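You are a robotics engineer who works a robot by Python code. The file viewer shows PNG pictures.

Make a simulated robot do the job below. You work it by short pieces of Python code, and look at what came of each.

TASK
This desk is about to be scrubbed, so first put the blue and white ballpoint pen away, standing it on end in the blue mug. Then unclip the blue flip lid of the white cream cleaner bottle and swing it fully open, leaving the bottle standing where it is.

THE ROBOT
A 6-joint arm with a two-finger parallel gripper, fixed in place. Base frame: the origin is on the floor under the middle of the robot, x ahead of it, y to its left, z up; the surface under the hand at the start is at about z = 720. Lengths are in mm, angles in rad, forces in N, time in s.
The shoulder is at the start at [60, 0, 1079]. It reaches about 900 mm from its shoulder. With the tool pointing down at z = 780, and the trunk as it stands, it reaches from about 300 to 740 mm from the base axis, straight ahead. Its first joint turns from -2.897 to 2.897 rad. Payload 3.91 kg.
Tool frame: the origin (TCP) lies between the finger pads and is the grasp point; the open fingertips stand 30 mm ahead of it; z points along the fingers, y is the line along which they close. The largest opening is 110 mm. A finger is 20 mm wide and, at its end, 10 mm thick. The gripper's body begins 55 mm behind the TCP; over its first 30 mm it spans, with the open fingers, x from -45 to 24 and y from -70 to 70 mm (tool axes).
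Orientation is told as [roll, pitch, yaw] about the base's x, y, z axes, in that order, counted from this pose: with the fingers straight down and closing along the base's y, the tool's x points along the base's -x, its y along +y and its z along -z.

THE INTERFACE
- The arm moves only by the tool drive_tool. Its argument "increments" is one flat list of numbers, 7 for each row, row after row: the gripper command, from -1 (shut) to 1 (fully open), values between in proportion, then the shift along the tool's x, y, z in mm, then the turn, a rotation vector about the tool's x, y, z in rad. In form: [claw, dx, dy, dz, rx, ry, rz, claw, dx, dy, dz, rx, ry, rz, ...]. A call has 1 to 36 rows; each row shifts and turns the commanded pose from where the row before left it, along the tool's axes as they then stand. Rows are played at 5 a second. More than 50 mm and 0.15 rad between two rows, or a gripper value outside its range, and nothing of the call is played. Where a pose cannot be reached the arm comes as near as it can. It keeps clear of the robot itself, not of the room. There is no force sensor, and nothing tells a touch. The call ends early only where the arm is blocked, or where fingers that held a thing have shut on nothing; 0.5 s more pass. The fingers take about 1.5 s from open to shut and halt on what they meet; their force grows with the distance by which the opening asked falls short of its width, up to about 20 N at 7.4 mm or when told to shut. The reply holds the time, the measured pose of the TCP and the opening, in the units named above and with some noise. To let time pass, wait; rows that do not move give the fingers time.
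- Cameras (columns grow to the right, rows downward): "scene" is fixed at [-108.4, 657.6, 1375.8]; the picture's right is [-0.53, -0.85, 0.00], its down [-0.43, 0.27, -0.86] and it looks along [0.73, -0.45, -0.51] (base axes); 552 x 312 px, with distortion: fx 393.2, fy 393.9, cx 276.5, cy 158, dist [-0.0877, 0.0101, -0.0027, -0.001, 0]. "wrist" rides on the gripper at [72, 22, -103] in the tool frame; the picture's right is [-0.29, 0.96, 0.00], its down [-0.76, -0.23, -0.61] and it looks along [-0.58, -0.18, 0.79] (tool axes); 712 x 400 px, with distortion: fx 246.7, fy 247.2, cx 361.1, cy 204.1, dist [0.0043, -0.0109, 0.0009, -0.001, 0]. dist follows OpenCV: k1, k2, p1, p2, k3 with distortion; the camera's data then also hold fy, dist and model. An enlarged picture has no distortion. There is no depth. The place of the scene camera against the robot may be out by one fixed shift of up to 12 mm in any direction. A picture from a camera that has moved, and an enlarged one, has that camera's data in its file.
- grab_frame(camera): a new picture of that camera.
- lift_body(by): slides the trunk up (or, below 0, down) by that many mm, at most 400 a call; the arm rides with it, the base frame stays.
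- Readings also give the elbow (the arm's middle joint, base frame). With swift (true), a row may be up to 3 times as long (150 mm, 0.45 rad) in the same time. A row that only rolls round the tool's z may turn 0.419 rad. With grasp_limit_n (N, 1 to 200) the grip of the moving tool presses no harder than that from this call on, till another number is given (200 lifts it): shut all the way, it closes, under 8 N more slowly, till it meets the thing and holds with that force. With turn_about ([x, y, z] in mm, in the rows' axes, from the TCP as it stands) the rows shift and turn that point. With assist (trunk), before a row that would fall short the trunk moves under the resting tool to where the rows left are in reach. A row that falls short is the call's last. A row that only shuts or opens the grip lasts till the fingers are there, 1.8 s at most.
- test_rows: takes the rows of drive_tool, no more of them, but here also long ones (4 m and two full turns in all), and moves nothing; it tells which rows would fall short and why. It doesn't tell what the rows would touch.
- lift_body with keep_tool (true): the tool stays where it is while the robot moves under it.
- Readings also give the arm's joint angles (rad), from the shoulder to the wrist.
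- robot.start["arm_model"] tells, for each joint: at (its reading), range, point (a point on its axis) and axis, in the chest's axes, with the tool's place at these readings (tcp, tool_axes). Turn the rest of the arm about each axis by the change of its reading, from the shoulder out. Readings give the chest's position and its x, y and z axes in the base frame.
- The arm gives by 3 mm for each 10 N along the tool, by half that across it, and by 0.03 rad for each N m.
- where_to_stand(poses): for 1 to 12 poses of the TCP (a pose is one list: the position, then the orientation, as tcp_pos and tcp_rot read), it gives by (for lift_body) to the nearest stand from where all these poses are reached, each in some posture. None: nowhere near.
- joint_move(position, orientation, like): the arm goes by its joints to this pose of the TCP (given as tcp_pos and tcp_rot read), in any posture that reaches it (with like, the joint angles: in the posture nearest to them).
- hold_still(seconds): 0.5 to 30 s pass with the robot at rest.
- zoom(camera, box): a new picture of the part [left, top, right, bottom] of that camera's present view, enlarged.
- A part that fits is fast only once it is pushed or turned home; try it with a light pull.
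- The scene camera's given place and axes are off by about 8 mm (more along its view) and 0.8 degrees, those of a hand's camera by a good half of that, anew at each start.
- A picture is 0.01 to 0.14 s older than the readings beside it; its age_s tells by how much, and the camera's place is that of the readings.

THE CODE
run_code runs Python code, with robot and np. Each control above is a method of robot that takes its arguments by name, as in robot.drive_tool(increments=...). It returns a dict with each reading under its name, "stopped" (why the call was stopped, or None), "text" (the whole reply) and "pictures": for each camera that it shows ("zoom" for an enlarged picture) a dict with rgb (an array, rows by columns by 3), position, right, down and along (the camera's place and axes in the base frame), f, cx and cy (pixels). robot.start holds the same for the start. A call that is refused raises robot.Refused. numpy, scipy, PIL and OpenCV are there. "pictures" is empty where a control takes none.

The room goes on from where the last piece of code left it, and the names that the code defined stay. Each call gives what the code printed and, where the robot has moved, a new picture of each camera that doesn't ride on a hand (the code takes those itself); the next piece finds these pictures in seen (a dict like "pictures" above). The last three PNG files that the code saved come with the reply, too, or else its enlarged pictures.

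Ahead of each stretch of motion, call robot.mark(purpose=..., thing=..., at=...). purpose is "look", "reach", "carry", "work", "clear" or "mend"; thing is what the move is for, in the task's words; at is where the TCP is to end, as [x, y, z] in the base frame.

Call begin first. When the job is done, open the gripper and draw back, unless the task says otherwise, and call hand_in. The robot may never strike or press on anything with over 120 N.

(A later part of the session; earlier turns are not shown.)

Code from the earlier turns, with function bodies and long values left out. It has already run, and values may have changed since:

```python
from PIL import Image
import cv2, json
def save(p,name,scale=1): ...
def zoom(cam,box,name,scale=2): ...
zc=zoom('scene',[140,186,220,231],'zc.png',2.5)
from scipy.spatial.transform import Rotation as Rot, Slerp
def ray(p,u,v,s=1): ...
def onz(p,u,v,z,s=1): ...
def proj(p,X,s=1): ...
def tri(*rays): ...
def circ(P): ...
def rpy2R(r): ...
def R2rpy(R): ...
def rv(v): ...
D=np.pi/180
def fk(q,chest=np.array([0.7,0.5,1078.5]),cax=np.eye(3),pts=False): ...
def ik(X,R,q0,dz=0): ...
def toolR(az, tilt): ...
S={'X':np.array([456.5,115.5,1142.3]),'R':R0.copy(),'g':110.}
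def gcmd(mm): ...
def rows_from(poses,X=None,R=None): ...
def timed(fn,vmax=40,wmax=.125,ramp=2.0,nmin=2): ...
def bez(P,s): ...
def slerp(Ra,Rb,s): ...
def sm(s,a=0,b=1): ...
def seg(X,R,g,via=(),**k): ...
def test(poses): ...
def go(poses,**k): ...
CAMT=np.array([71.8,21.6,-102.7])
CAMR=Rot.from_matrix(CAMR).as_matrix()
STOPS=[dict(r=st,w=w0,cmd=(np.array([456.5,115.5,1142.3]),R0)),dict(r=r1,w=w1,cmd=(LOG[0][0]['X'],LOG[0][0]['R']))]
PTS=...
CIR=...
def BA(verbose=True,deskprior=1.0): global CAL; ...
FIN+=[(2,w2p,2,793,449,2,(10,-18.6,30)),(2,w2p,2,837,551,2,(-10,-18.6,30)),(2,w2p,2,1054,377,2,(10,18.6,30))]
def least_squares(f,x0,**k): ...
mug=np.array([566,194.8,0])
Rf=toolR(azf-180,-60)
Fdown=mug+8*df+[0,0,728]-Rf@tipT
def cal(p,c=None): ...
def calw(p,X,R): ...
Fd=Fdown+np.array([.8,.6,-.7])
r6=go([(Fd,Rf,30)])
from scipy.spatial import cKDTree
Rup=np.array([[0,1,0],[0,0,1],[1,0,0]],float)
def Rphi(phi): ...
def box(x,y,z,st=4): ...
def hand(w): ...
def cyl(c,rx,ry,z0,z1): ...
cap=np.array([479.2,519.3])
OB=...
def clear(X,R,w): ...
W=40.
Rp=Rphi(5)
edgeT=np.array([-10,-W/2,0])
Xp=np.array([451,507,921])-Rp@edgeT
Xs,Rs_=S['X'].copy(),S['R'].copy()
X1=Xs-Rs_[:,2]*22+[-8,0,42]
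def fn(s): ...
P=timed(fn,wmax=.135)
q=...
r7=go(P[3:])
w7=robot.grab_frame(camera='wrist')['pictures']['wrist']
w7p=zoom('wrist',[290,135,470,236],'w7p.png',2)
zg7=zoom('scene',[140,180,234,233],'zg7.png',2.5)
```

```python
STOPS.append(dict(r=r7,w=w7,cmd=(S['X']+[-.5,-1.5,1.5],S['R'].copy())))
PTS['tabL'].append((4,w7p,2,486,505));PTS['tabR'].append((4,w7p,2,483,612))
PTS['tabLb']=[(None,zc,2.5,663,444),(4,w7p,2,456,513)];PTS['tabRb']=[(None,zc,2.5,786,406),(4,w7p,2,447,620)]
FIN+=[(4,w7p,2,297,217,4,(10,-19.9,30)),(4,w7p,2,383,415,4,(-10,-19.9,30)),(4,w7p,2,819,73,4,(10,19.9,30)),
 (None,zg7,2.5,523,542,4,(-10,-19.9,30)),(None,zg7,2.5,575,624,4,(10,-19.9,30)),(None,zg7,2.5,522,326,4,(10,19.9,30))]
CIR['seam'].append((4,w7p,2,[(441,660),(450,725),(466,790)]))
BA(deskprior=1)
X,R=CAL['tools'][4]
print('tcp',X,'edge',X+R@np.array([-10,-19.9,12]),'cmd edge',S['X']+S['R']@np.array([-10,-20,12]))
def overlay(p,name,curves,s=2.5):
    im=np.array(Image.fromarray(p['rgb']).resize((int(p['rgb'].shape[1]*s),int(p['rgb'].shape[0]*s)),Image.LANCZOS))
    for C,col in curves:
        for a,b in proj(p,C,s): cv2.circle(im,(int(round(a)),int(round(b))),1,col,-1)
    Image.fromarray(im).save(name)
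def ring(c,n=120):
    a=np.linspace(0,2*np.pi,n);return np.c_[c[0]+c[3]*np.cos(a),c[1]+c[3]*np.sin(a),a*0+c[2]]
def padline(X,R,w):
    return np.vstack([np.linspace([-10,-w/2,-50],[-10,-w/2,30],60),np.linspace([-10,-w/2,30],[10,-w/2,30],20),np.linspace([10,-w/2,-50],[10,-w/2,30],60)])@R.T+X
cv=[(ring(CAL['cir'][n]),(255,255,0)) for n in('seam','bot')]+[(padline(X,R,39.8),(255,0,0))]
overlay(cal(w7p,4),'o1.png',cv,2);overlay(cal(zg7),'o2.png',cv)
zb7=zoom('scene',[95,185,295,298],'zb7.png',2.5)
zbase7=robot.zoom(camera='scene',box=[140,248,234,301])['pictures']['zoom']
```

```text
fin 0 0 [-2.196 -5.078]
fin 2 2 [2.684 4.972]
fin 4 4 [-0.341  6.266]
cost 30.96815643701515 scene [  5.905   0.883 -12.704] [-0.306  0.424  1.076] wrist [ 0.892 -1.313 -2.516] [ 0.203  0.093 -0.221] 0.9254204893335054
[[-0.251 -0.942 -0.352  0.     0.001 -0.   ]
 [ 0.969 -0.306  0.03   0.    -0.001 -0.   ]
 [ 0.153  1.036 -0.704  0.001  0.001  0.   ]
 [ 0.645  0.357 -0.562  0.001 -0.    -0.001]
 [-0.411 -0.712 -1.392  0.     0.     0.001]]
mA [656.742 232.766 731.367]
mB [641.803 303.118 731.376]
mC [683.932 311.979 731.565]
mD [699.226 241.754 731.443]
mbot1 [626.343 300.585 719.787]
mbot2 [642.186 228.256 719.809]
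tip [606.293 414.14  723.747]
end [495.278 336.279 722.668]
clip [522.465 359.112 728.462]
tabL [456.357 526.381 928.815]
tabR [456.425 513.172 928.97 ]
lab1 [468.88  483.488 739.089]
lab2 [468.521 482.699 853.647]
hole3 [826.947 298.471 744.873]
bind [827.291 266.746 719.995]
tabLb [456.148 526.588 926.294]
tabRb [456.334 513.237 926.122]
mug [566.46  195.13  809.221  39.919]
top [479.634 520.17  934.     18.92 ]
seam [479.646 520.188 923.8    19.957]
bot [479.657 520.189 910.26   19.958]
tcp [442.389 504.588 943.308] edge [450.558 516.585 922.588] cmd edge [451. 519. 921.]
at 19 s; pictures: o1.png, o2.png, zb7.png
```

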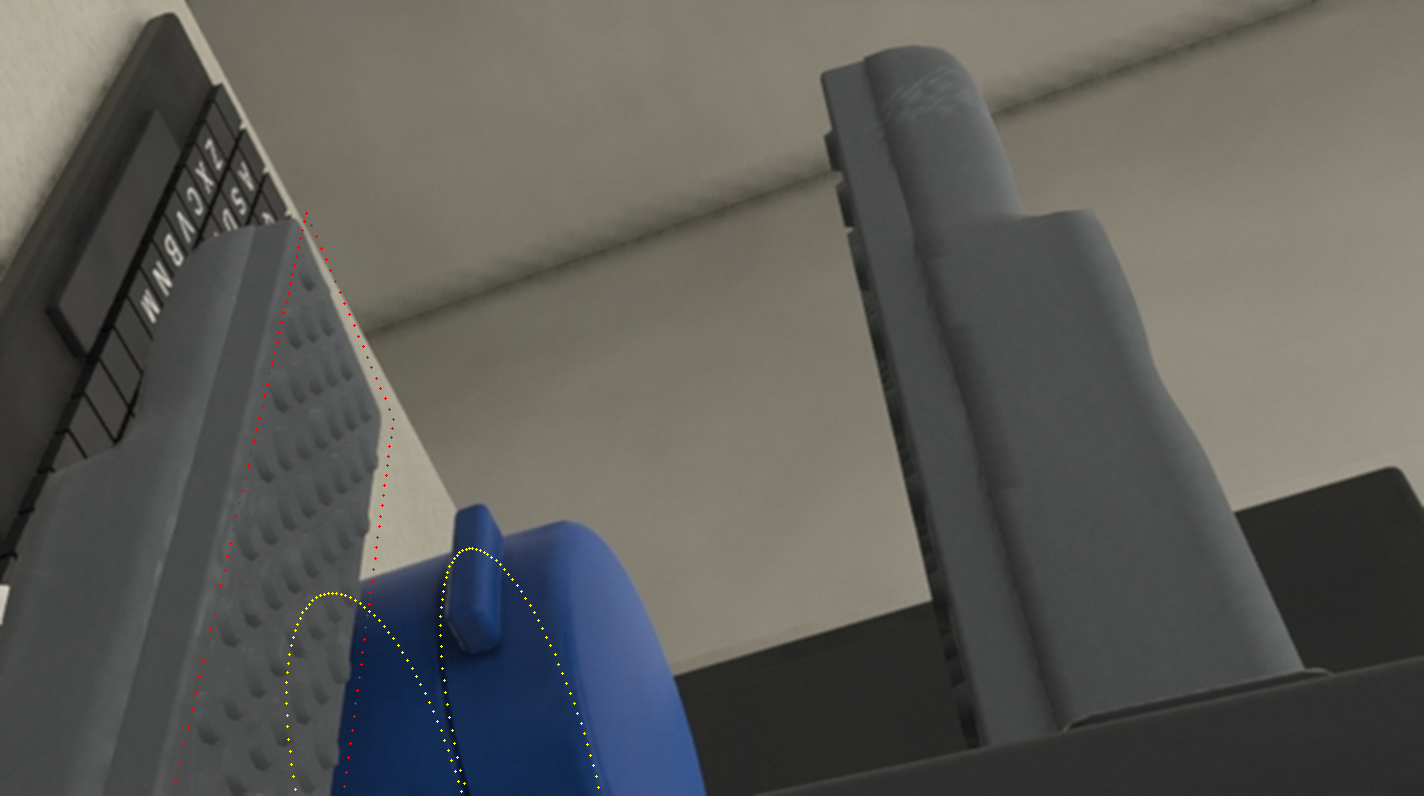

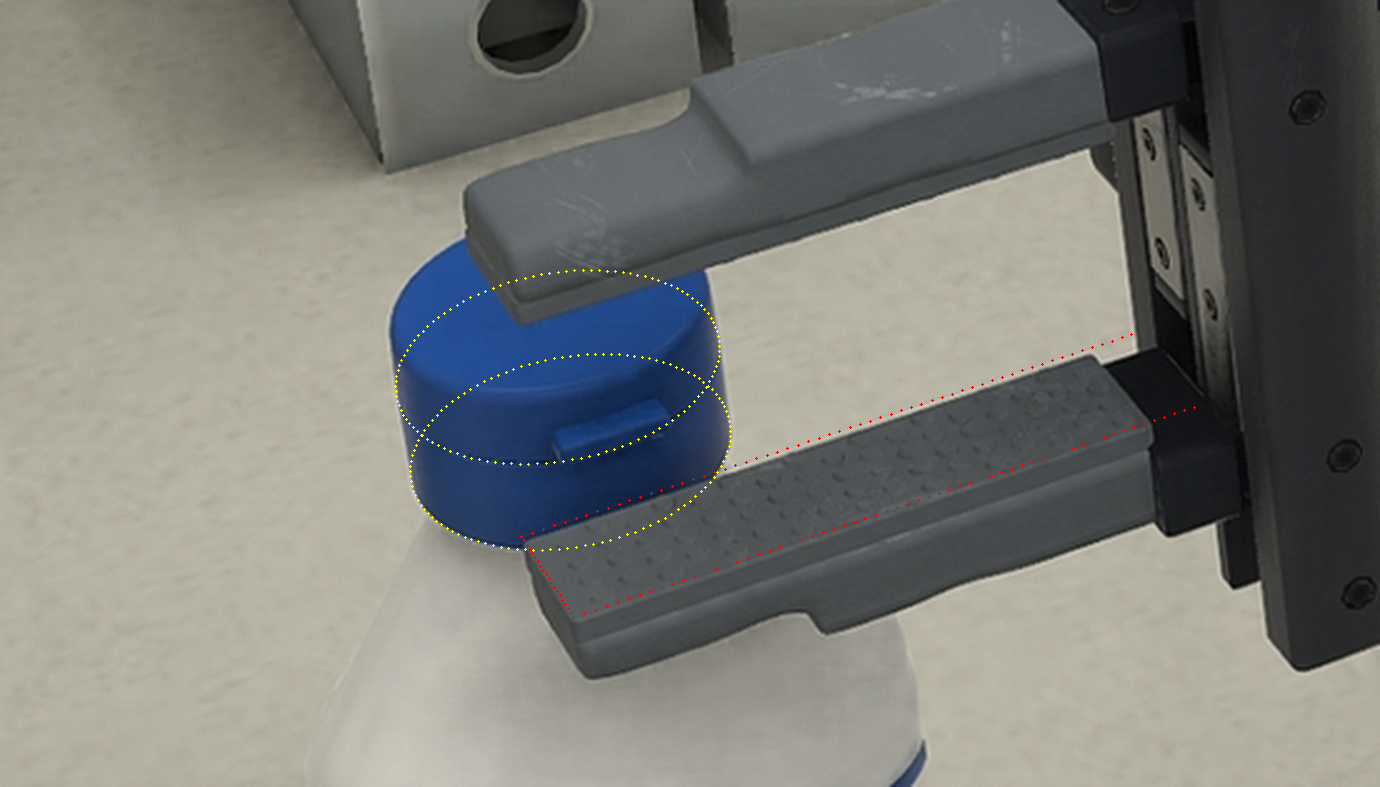

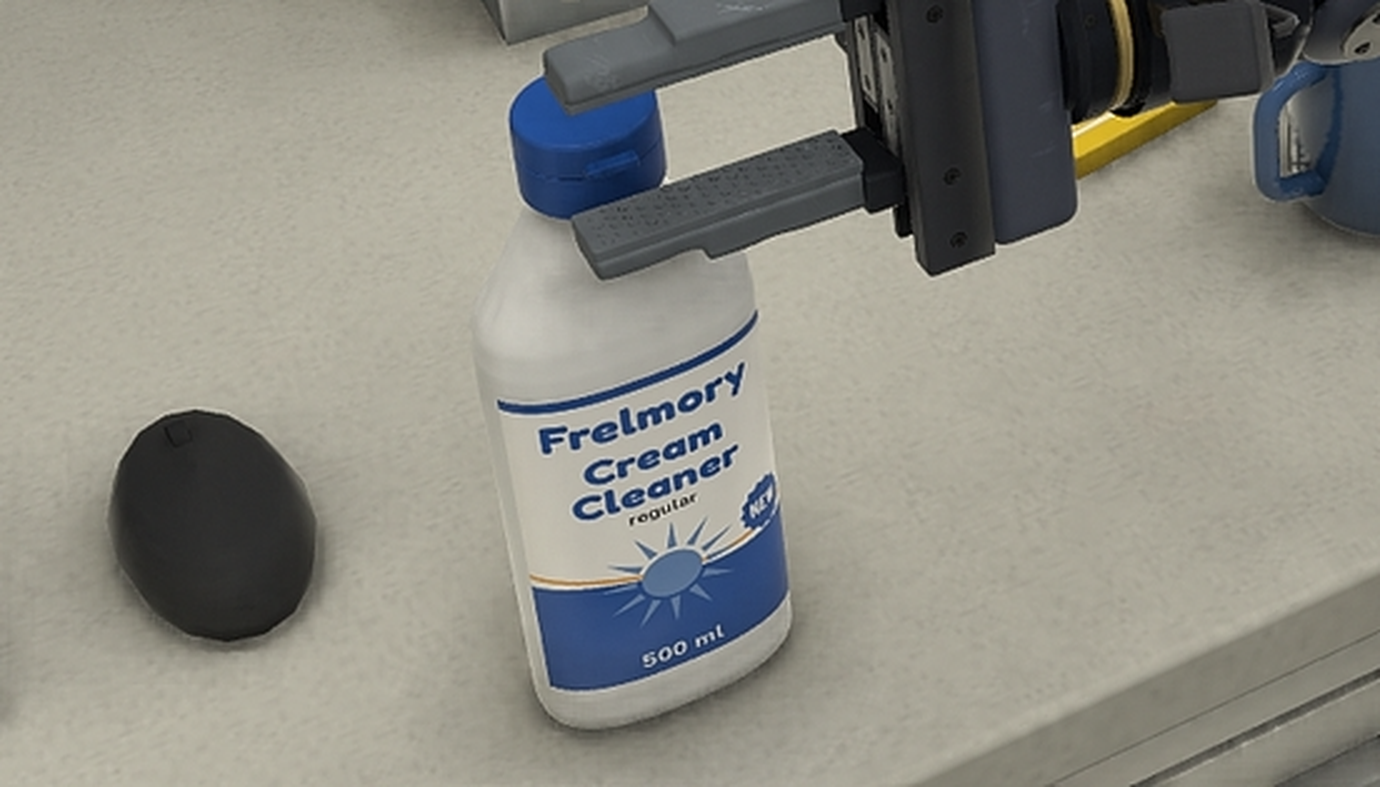

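```python
Xh=S['X']+np.array([8.3,0,0.3])
robot.mark(purpose='reach',thing='blue flip lid of the white cream cleaner bottle',at=[float(v) for v in Xh.round()])
r8=go([(S['X']+np.array([5.5,0,0]),Rp,W),(Xh,Rp,W)])
w8p=zoom('wrist',[290,135,470,236],'w8p.png',2)
zg8=zoom('scene',[140,180,234,233],'zg8.png',2.5)
def shift(a,b,box,m=90):
    ga=cv2.cvtColor(a['rgb'],cv2.COLOR_RGB2GRAY);gb=cv2.cvtColor(b['rgb'],cv2.COLOR_RGB2GRAY)
    l,t,r,bt=box;L,T=max(0,l-m),max(0,t-m);res=cv2.matchTemplate(gb[T:bt+m,L:r+m],ga[t:bt,l:r],cv2.TM_CCOEFF_NORMED)
    _,v,_,(x,y)=cv2.minMaxLoc(res);dx=dy=0
    if 0<x<res.shape[1]-1 and 0<y<res.shape[0]-1:
        dx=.5*(res[y,x-1]-res[y,x+1])/(res[y,x-1]-2*v+res[y,x+1]);dy=.5*(res[y-1,x]-res[y+1,x])/(res[y-1,x]-2*v+res[y+1,x])
    return np.array([x+dx+L-l,y+dy+T-t,v])
def bottle_shift(name=None):
    b=robot.zoom(camera='scene',box=[95,185,295,298])['pictures']['zoom']
    if name: save(b,name,2.5)
    print('bottle upper',shift(zb7,b,(212,160,290,200),40),'lower',shift(zb7,b,(225,225,300,275),25),'px (about 0.7 mm each)');return b
bottle_shift()
print('finger',shift(zg7,zg8,(300,20,520,60)))
X,R=CAL['tools'][4];print(proj(cal(zg7),X+[8.3,0,20.3])-proj(cal(zg7),X+[0,0,20]))
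print(proj(calw(w8p,X+[8.3,0,.3],R),np.array([CAL['pts'][n] for n in('tabL','tabR','tabLb','tabRb')]),2))
```

```text
time: 20.0
tcp_pos: [451.2, 505.0, 944.0]
tcp_rot: [1.569, 0.088, 0.002]
opening: 39.6
joint angles: [-0.653, 1.197, 0.0, 1.346, 2.133, 1.222, -0.988]
elbow: [317.6, 201.6, 1239.4]
joints allow a turn about the tool's z of: [4.014, -1.92]
trunk travel left (down, up): [-519.0, 71.0]
chest position: [0.4, 1.4, 1079.0]
chest axes: [[1.0, 0.0, -0.0009], [0.0, 1.0, -0.0014], [0.0009, 0.0014, 1.0]]
stopped None cmd [451.081 507.    942.095] meas-cmd [ 0.119 -2.     1.905] fk-cmd [-0.296 -2.371  2.897] rot [-0.002  0.001  0.002] []
bottle upper [-0.002  0.001  1.   ] lower [-0.003 -0.007  1.   ] px (about 0.7 mm each)
finger [-13.772 -12.716   0.988]
[[ -9.684 -14.965]]
[[440.772 429.521]
 [432.786 530.354]
 [410.73  435.655]
 [397.081 540.143]]
at 20 s; pictures: scene, w8p.png, zg8.png
```

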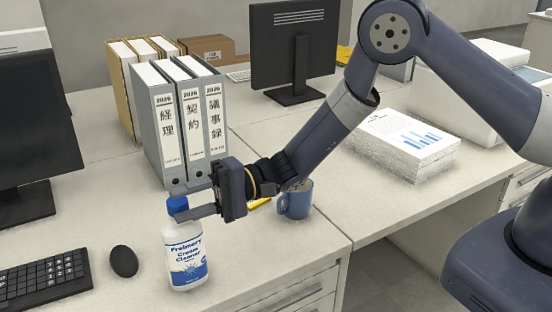

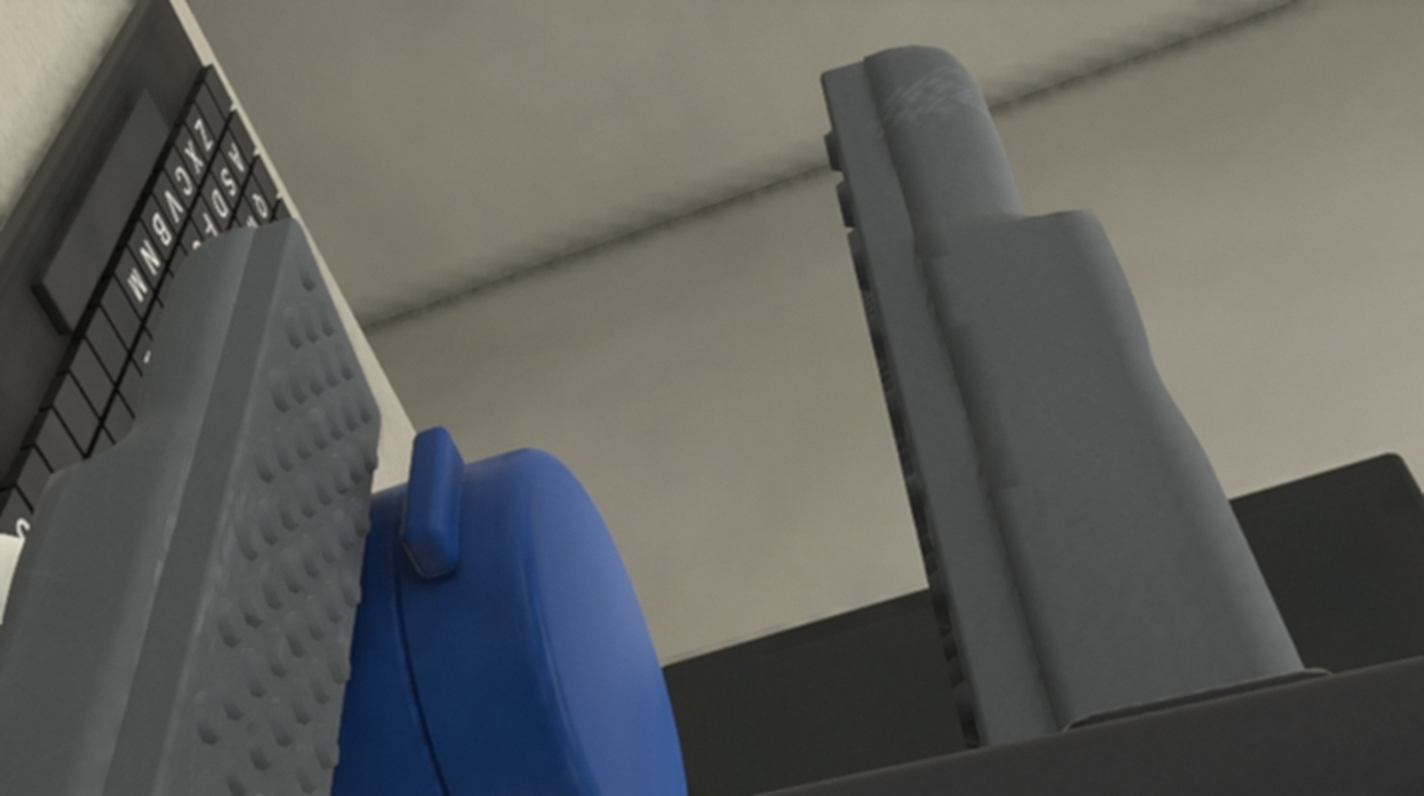

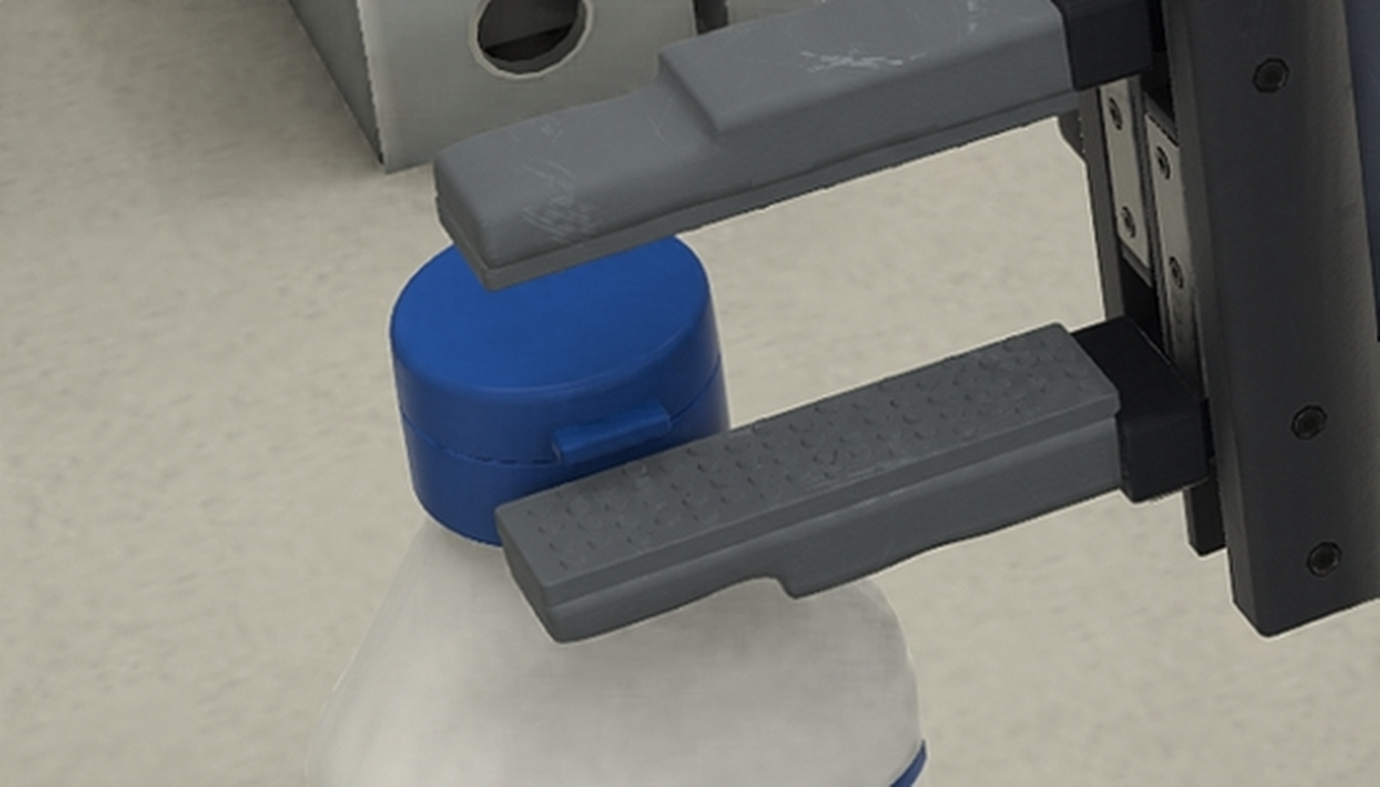

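```python
robot.mark(purpose='work',thing='blue flip lid of the white cream cleaner bottle',at=[float(v) for v in (Xh+[.7,0,7.5]).round()])
r9=go([(Xh+np.array(d),Rp,W) for d in [(.2,0,2.2),(.3,0,4),(.5,0,5.8),(.7,0,7.5)]])
w9p=zoom('wrist',[290,135,470,236],'w9p.png',2)
zg9=zoom('scene',[140,180,234,233],'zg9.png',2.5)
bottle_shift('zb9.png');
```

```text
time: 21.0
tcp_pos: [450.9, 505.8, 949.5]
tcp_rot: [1.566, 0.089, 0.001]
opening: 40.6
joint angles: [-0.653, 1.185, 0.0, 1.353, 2.129, 1.216, -0.979]
elbow: [318.8, 194.7, 1247.5]
joints allow a turn about the tool's z of: [3.84, -1.92]
trunk travel left (down, up): [-519.0, 71.0]
chest position: [0.5, 1.6, 1078.9]
chest axes: [[1.0, 0.0, -0.001], [0.0, 1.0, -0.0016], [0.001, 0.0016, 1.0]]
stopped None cmd [451.781 507.    949.595] meas-cmd [-0.881 -1.2   -0.095] fk-cmd [-1.376 -2.489 -0.926] rot [-0.005  0.002  0.001] []
bottle upper [-0.184 -0.174  0.97 ] lower [-0.092 -0.091  0.993] px (about 0.7 mm each)
at 21 s; pictures: scene, w9p.png, zg9.png, zb9.png
```

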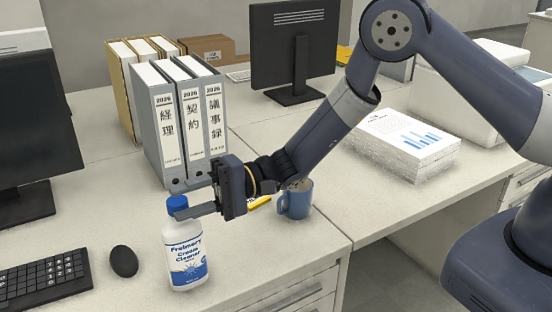

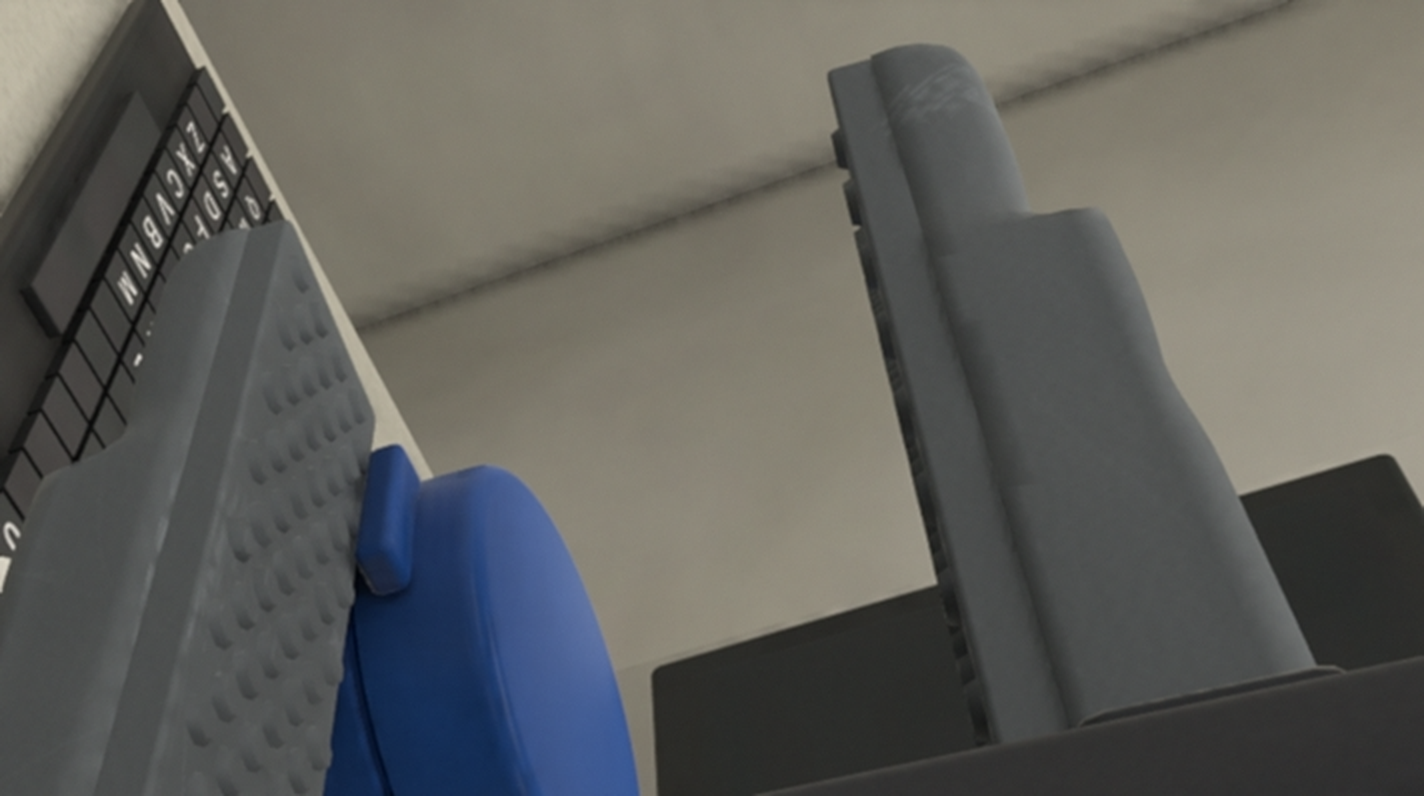

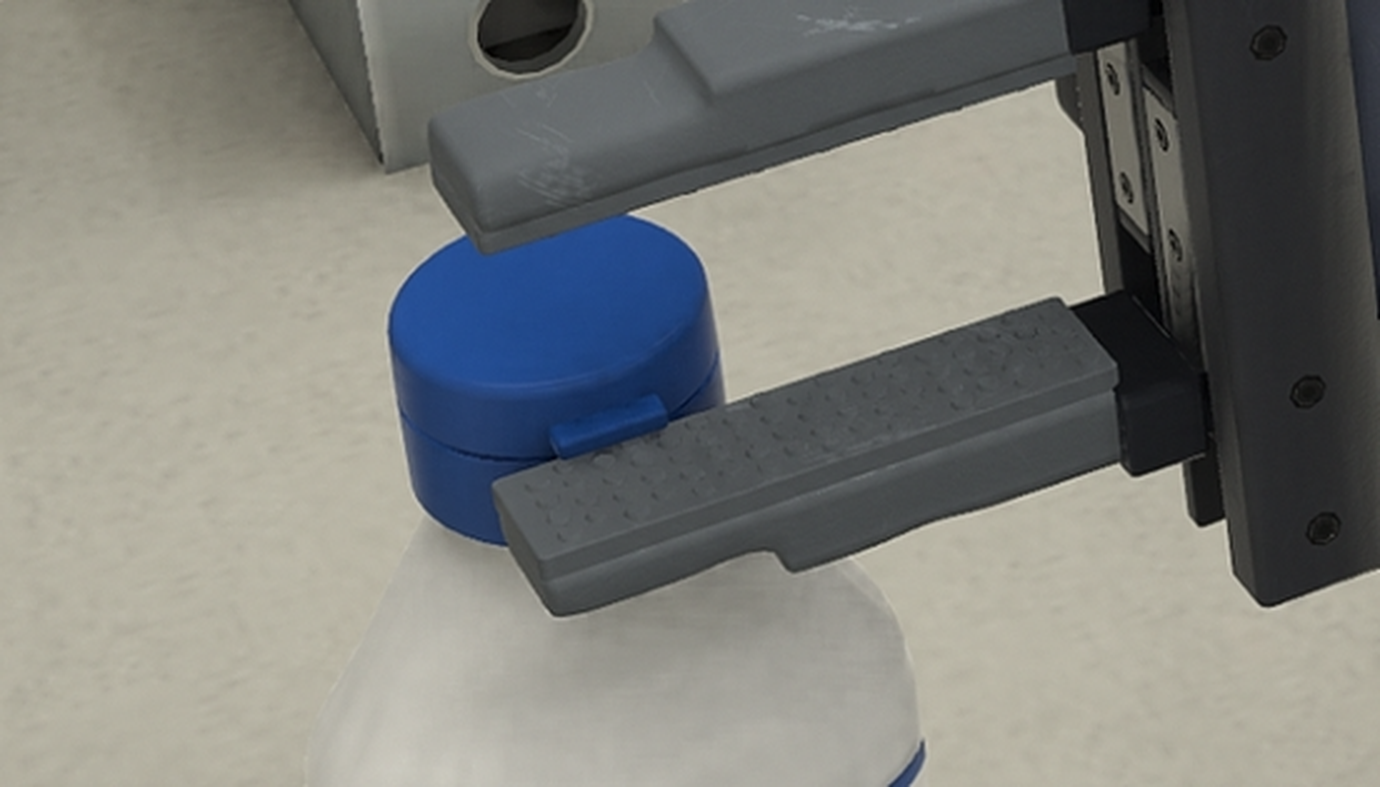

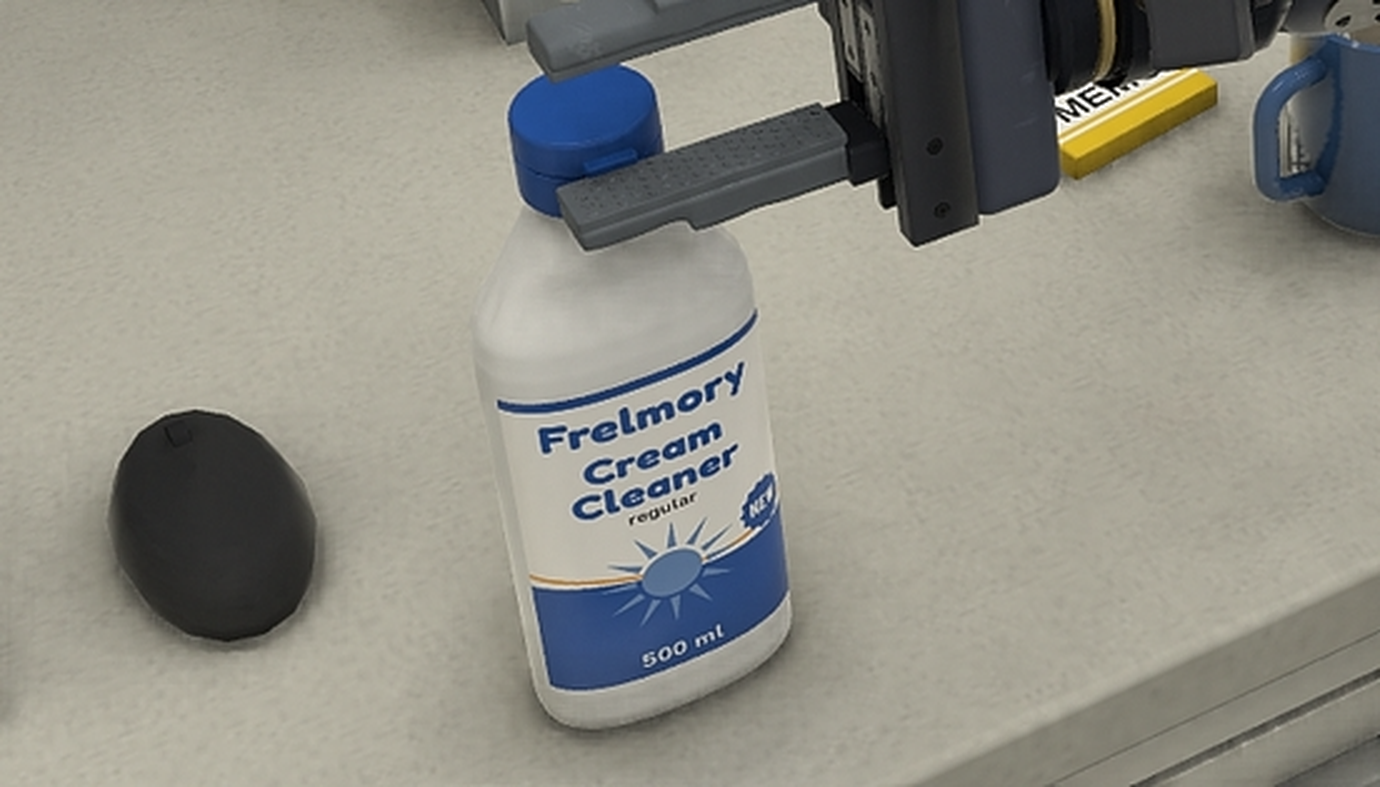

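```python
Xb=S['X'].copy()
robot.mark(purpose='work',thing='blue flip lid of the white cream cleaner bottle',at=[float(v) for v in (Xb+[.8,0,5.5]).round()])
r10=go([(Xb+np.array(d),Rp,W) for d in [(.1,0,1.3),(.3,0,2.7),(.5,0,4.1),(.8,0,5.5)]])
w10p=zoom('wrist',[290,135,470,236],'w10p.png',2)
zg10=zoom('scene',[140,180,234,233],'zg10.png',2.5)
bottle_shift('zb10.png');
```

```text
time: 22.2
tcp_pos: [452.2, 506.4, 955.8]
tcp_rot: [1.57, 0.089, 0.003]
opening: 39.5
joint angles: [-0.654, 1.171, 0.0, 1.354, 2.128, 1.211, -0.97]
elbow: [315.0, 196.7, 1249.2]
joints allow a turn about the tool's z of: [3.84, -1.92]
trunk travel left (down, up): [-519.0, 71.0]
chest position: [0.2, 1.4, 1079.0]
chest axes: [[1.0, 0.0, -0.0008], [0.0, 1.0, -0.0014], [0.0008, 0.0014, 1.0]]
stopped None cmd [452.581 507.    955.095] meas-cmd [-0.381 -0.6    0.705] fk-cmd [-1.454 -1.374  1.22 ] rot [-0.001  0.002  0.003] []
bottle upper [0.032 0.798 0.968] lower [0.055 0.865 0.983] px (about 0.7 mm each)
at 22 s; pictures: scene, w10p.png, zg10.png, zb10.png
```

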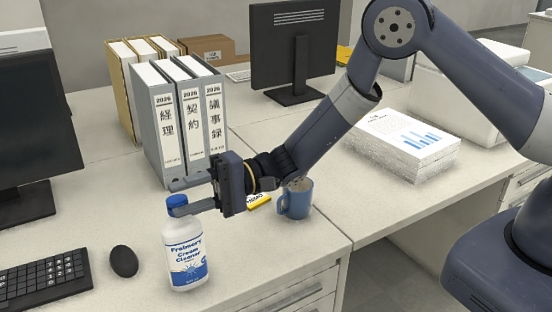

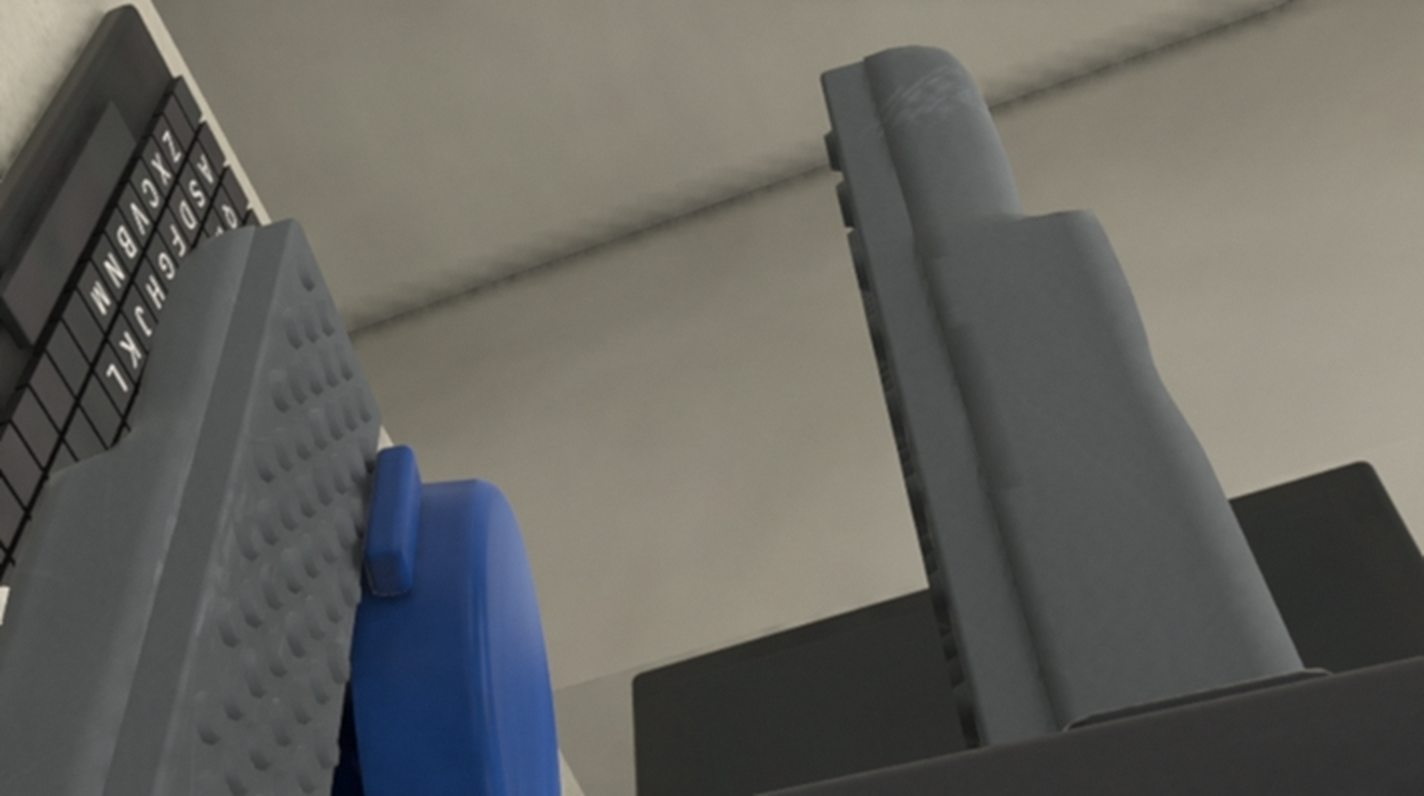

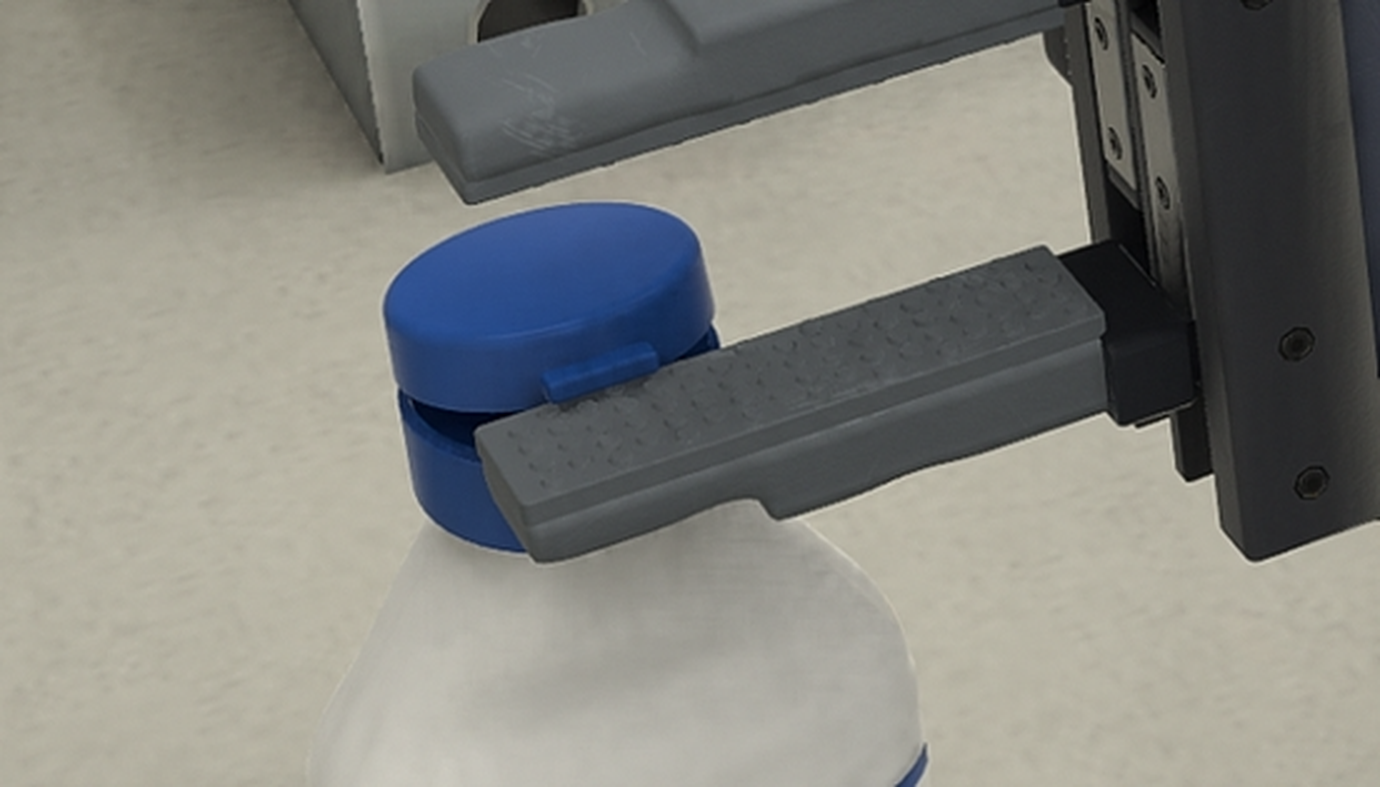

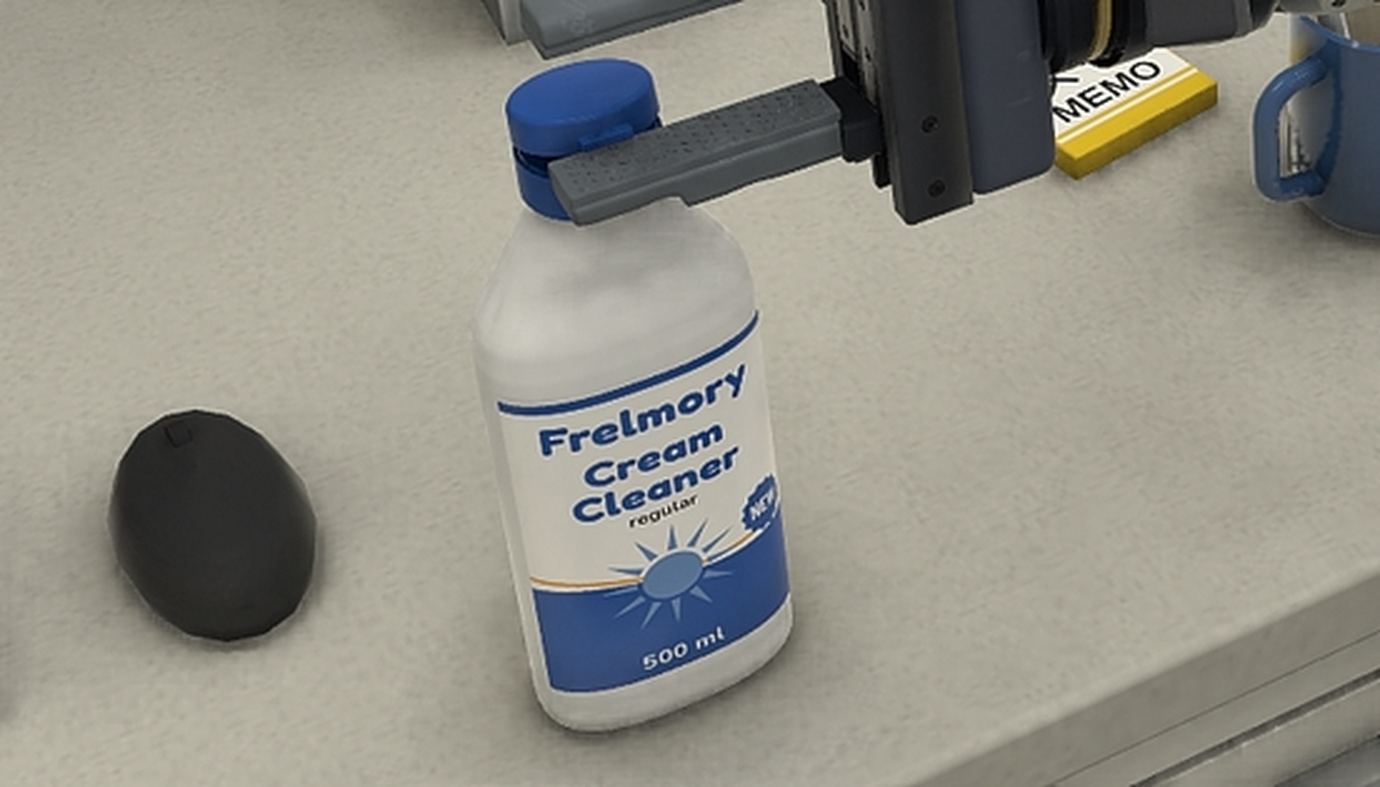

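```python
def toolest(r,wp_):
    R=rpy2R(r['tcp_rot']);Rw=Rot.from_matrix(np.array([wp_['right'],wp_['down'],wp_['along']]).T@CAMR.T).as_matrix();R=slerp(R,Rw,.5)
    return (np.array(r['tcp_pos'])+wp_['position']-R@CAMT)/2,R
X,R=toolest(r10,w10p)
o,d=ray(cal(zg10),474,429,2.5);c=X+R@np.array([-10,-20.7,30]);c2=o+d*((c-o)@d);print('corner fix',c2-c);X=X+c2-c
tl=tri(ray(cal(zg10),554,404,2.5),ray(calw(w10p,X,R),376,451,2));tr=tri(ray(cal(zg10),661,372,2.5),ray(calw(w10p,X,R),365,556,2))
print(tl,tr,'edge',X+R@np.array([-10,-19.8,14]),'in tool',R.T@(tl[0]-X),R.T@(tr[0]-X),'off',X-S['X'])
Hh=np.array([499.5,507,923.8]);Tl=np.array([-44.2,0,1.7]);OFF=np.array([-.6,0,.8])
def swing(th,lam,d):
    R=Rphi(th+lam);T=Hh+rv([0,th*D,0])@Tl
    return T-R@np.array([-10+d,-19.8,0])-OFF,R,W
print(swing(12.6,-7.6,3.6)[0],S['X'])
def fn(s):
    th=12.6+(65-12.6)*s
    return swing(th,np.interp(th,[12.6,36],[-7.6,32]),np.interp(th,[12.6,30,36,65],[3.6,3.7,4.4,9]))
P=timed(fn,wmax=.12);q=np.array(r10['joint angles'])
for X,R,g in P+[swing(t,min(32,172-t),9) for t in (90,120,140,160,180)]:
    q,e=ik(X,R,q);print(X,q,round(e,1),clear(X,R,g))
test(P)
```

```text
corner fix [-0.667 -0.444 -0.746]
(array([456.803, 526.816, 935.141]), [0.29, 0.29]) (array([456.802, 513.365, 935.187]), [0.01, 0.01]) edge [459.801 520.158 934.285] in tool [ -6.962 -19.212  20.669] [ -6.907 -19.175   7.218] off [-0.909 -0.866 -0.188]
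[452.685 507.    954.583] [452.581 507.    955.095]
[453.395 507.    955.163] [-0.656  1.179  0.     1.342  2.129  1.208 -0.939] 0.0 {'mug': 112.0, 'pen': 82.0, 'bottle': 0.2}
[455.571 507.    956.791] [-0.653  1.177  0.     1.337  2.125  1.206 -0.846] 0.0 {'mug': 111.5, 'pen': 82.9, 'bottle': 0.3}
[458.562 507.    958.699] [-0.649  1.176  0.     1.329  2.119  1.203 -0.722] 0.0 {'mug': 111.5, 'pen': 84.6, 'bottle': 0.5}
[461.627 507.    960.304] [-0.646  1.176  0.     1.321  2.112  1.2   -0.598] 0.0 {'mug': 112.0, 'pen': 87.0, 'bottle': 0.4}
[464.732 507.    961.605] [-0.642  1.176  0.     1.312  2.106  1.198 -0.474] 0.0 {'mug': 113.2, 'pen': 89.9, 'bottle': 0.5}
[467.844 507.    962.603] [-0.638  1.178  0.     1.303  2.1    1.196 -0.351] 0.0 {'mug': 115.0, 'pen': 91.8, 'bottle': 1.5}
[470.932 507.    963.307] [-0.635  1.18   0.     1.293  2.094  1.194 -0.228] 0.0 {'mug': 117.3, 'pen': 92.5, 'bottle': 2.3}
[473.965 507.    963.725] [-0.631  1.183  0.     1.283  2.089  1.192 -0.106] 0.0 {'mug': 120.3, 'pen': 91.8, 'bottle': 3.8}
[477.039 507.    963.671] [-0.628  1.187  0.     1.273  2.083  1.191  0.016] 0.0 {'mug': 123.0, 'pen': 89.7, 'bottle': 5.6}
[479.97  507.    963.303] [-0.624  1.191  0.     1.262  2.078  1.19   0.138] 0.0 {'mug': 124.1, 'pen': 86.2, 'bottle': 7.5}
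[483.657 507.    963.39 ] [-0.62   1.196  0.     1.25   2.071  1.188  0.262] 0.0 {'mug': 123.7, 'pen': 81.5, 'bottle': 10.1}
[488.616 507.    963.989] [-0.615  1.201  0.     1.233  2.062  1.186  0.389] 0.0 {'mug': 122.0, 'pen': 76.4, 'bottle': 13.3}
[493.494 507.    963.998] [-0.609  1.207  0.     1.215  2.054  1.184  0.516] 0.0 {'mug': 118.0, 'pen': 70.6, 'bottle': 16.4}
[498.222 507.    963.442] [-0.604  1.215  0.     1.198  2.046  1.182  0.642] 0.0 {'mug': 112.3, 'pen': 65.0, 'bottle': 19.7}
[501.63  507.    962.676] [-0.601  1.221  0.     1.185  2.04   1.181  0.735] 0.0 {'mug': 108.0, 'pen': 61.0, 'bottle': 20.7}
[502.735 507.    962.357] [-0.599  1.224  0.     1.18   2.038  1.181  0.767] 0.0 {'mug': 106.7, 'pen': 59.7, 'bottle': 21.0}
[519.121 507.    957.556] [-0.583  1.258  0.     1.114  2.012  1.177  1.24 ] 0.0 {'mug': 91.9, 'pen': 48.3, 'bottle': 25.7}
[533.851 507.    943.415] [-0.568  1.312  0.     1.039  1.992  1.178  1.788] 0.0 {'mug': 84.4, 'pen': 45.8, 'bottle': 27.7}
[538.798 507.    930.641] [-0.563  1.349  0.     1.003  1.989  1.181  2.138] 0.0 {'mug': 81.4, 'pen': 35.6, 'bottle': 30.8}
[545.962 507.    917.052] [-0.557  1.392  0.     0.953  1.981  1.183  2.147] 0.0 {'mug': 68.1, 'pen': 23.5, 'bottle': 33.9}
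[548.046 507.    901.832] [-0.555  1.431  0.     0.921  1.982  1.187  2.141] 0.0 {'mug': 54.1, 'pen': 17.2, 'bottle': 34.7}
16 rows: every row is in reach
at 22 s; pictures: scene
```

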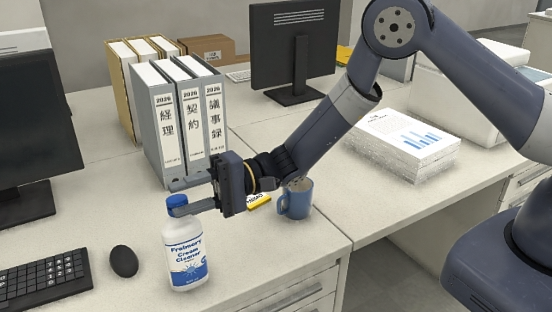

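```python
robot.mark(purpose='work',thing='blue flip lid of the white cream cleaner bottle',at=[float(v) for v in P[-1][0].round()])
r11=go(P)
w11p=zoom('wrist',[250,125,470,249],'w11p.png',2)
zg11=zoom('scene',[125,165,231,225],'zg11.png',2.5)
bottle_shift('zb11.png');
```

```text
time: 26.0
tcp_pos: [502.0, 506.2, 962.9]
tcp_rot: [-1.547, 1.449, -3.113]
opening: 39.5
joint angles: [-0.595, 1.216, 0.0, 1.189, 2.032, 1.185, 0.768]
elbow: [334.1, 186.4, 1232.3]
joints allow a turn about the tool's z of: [2.094, -3.665]
trunk travel left (down, up): [-519.0, 71.0]
chest position: [0.4, 1.4, 1079.0]
chest axes: [[1.0, 0.0, -0.001], [0.0, 1.0, -0.0014], [0.001, 0.0014, 1.0]]
stopped None cmd [502.735 507.    962.357] meas-cmd [-0.735 -0.8    0.543] fk-cmd [-0.835 -2.025  1.356] rot [-0.003 -0.     0.005] []
bottle upper [0.103 0.887 0.977] lower [0.09  0.903 0.986] px (about 0.7 mm each)
at 26 s; pictures: scene, w11p.png, zg11.png, zb11.png
```

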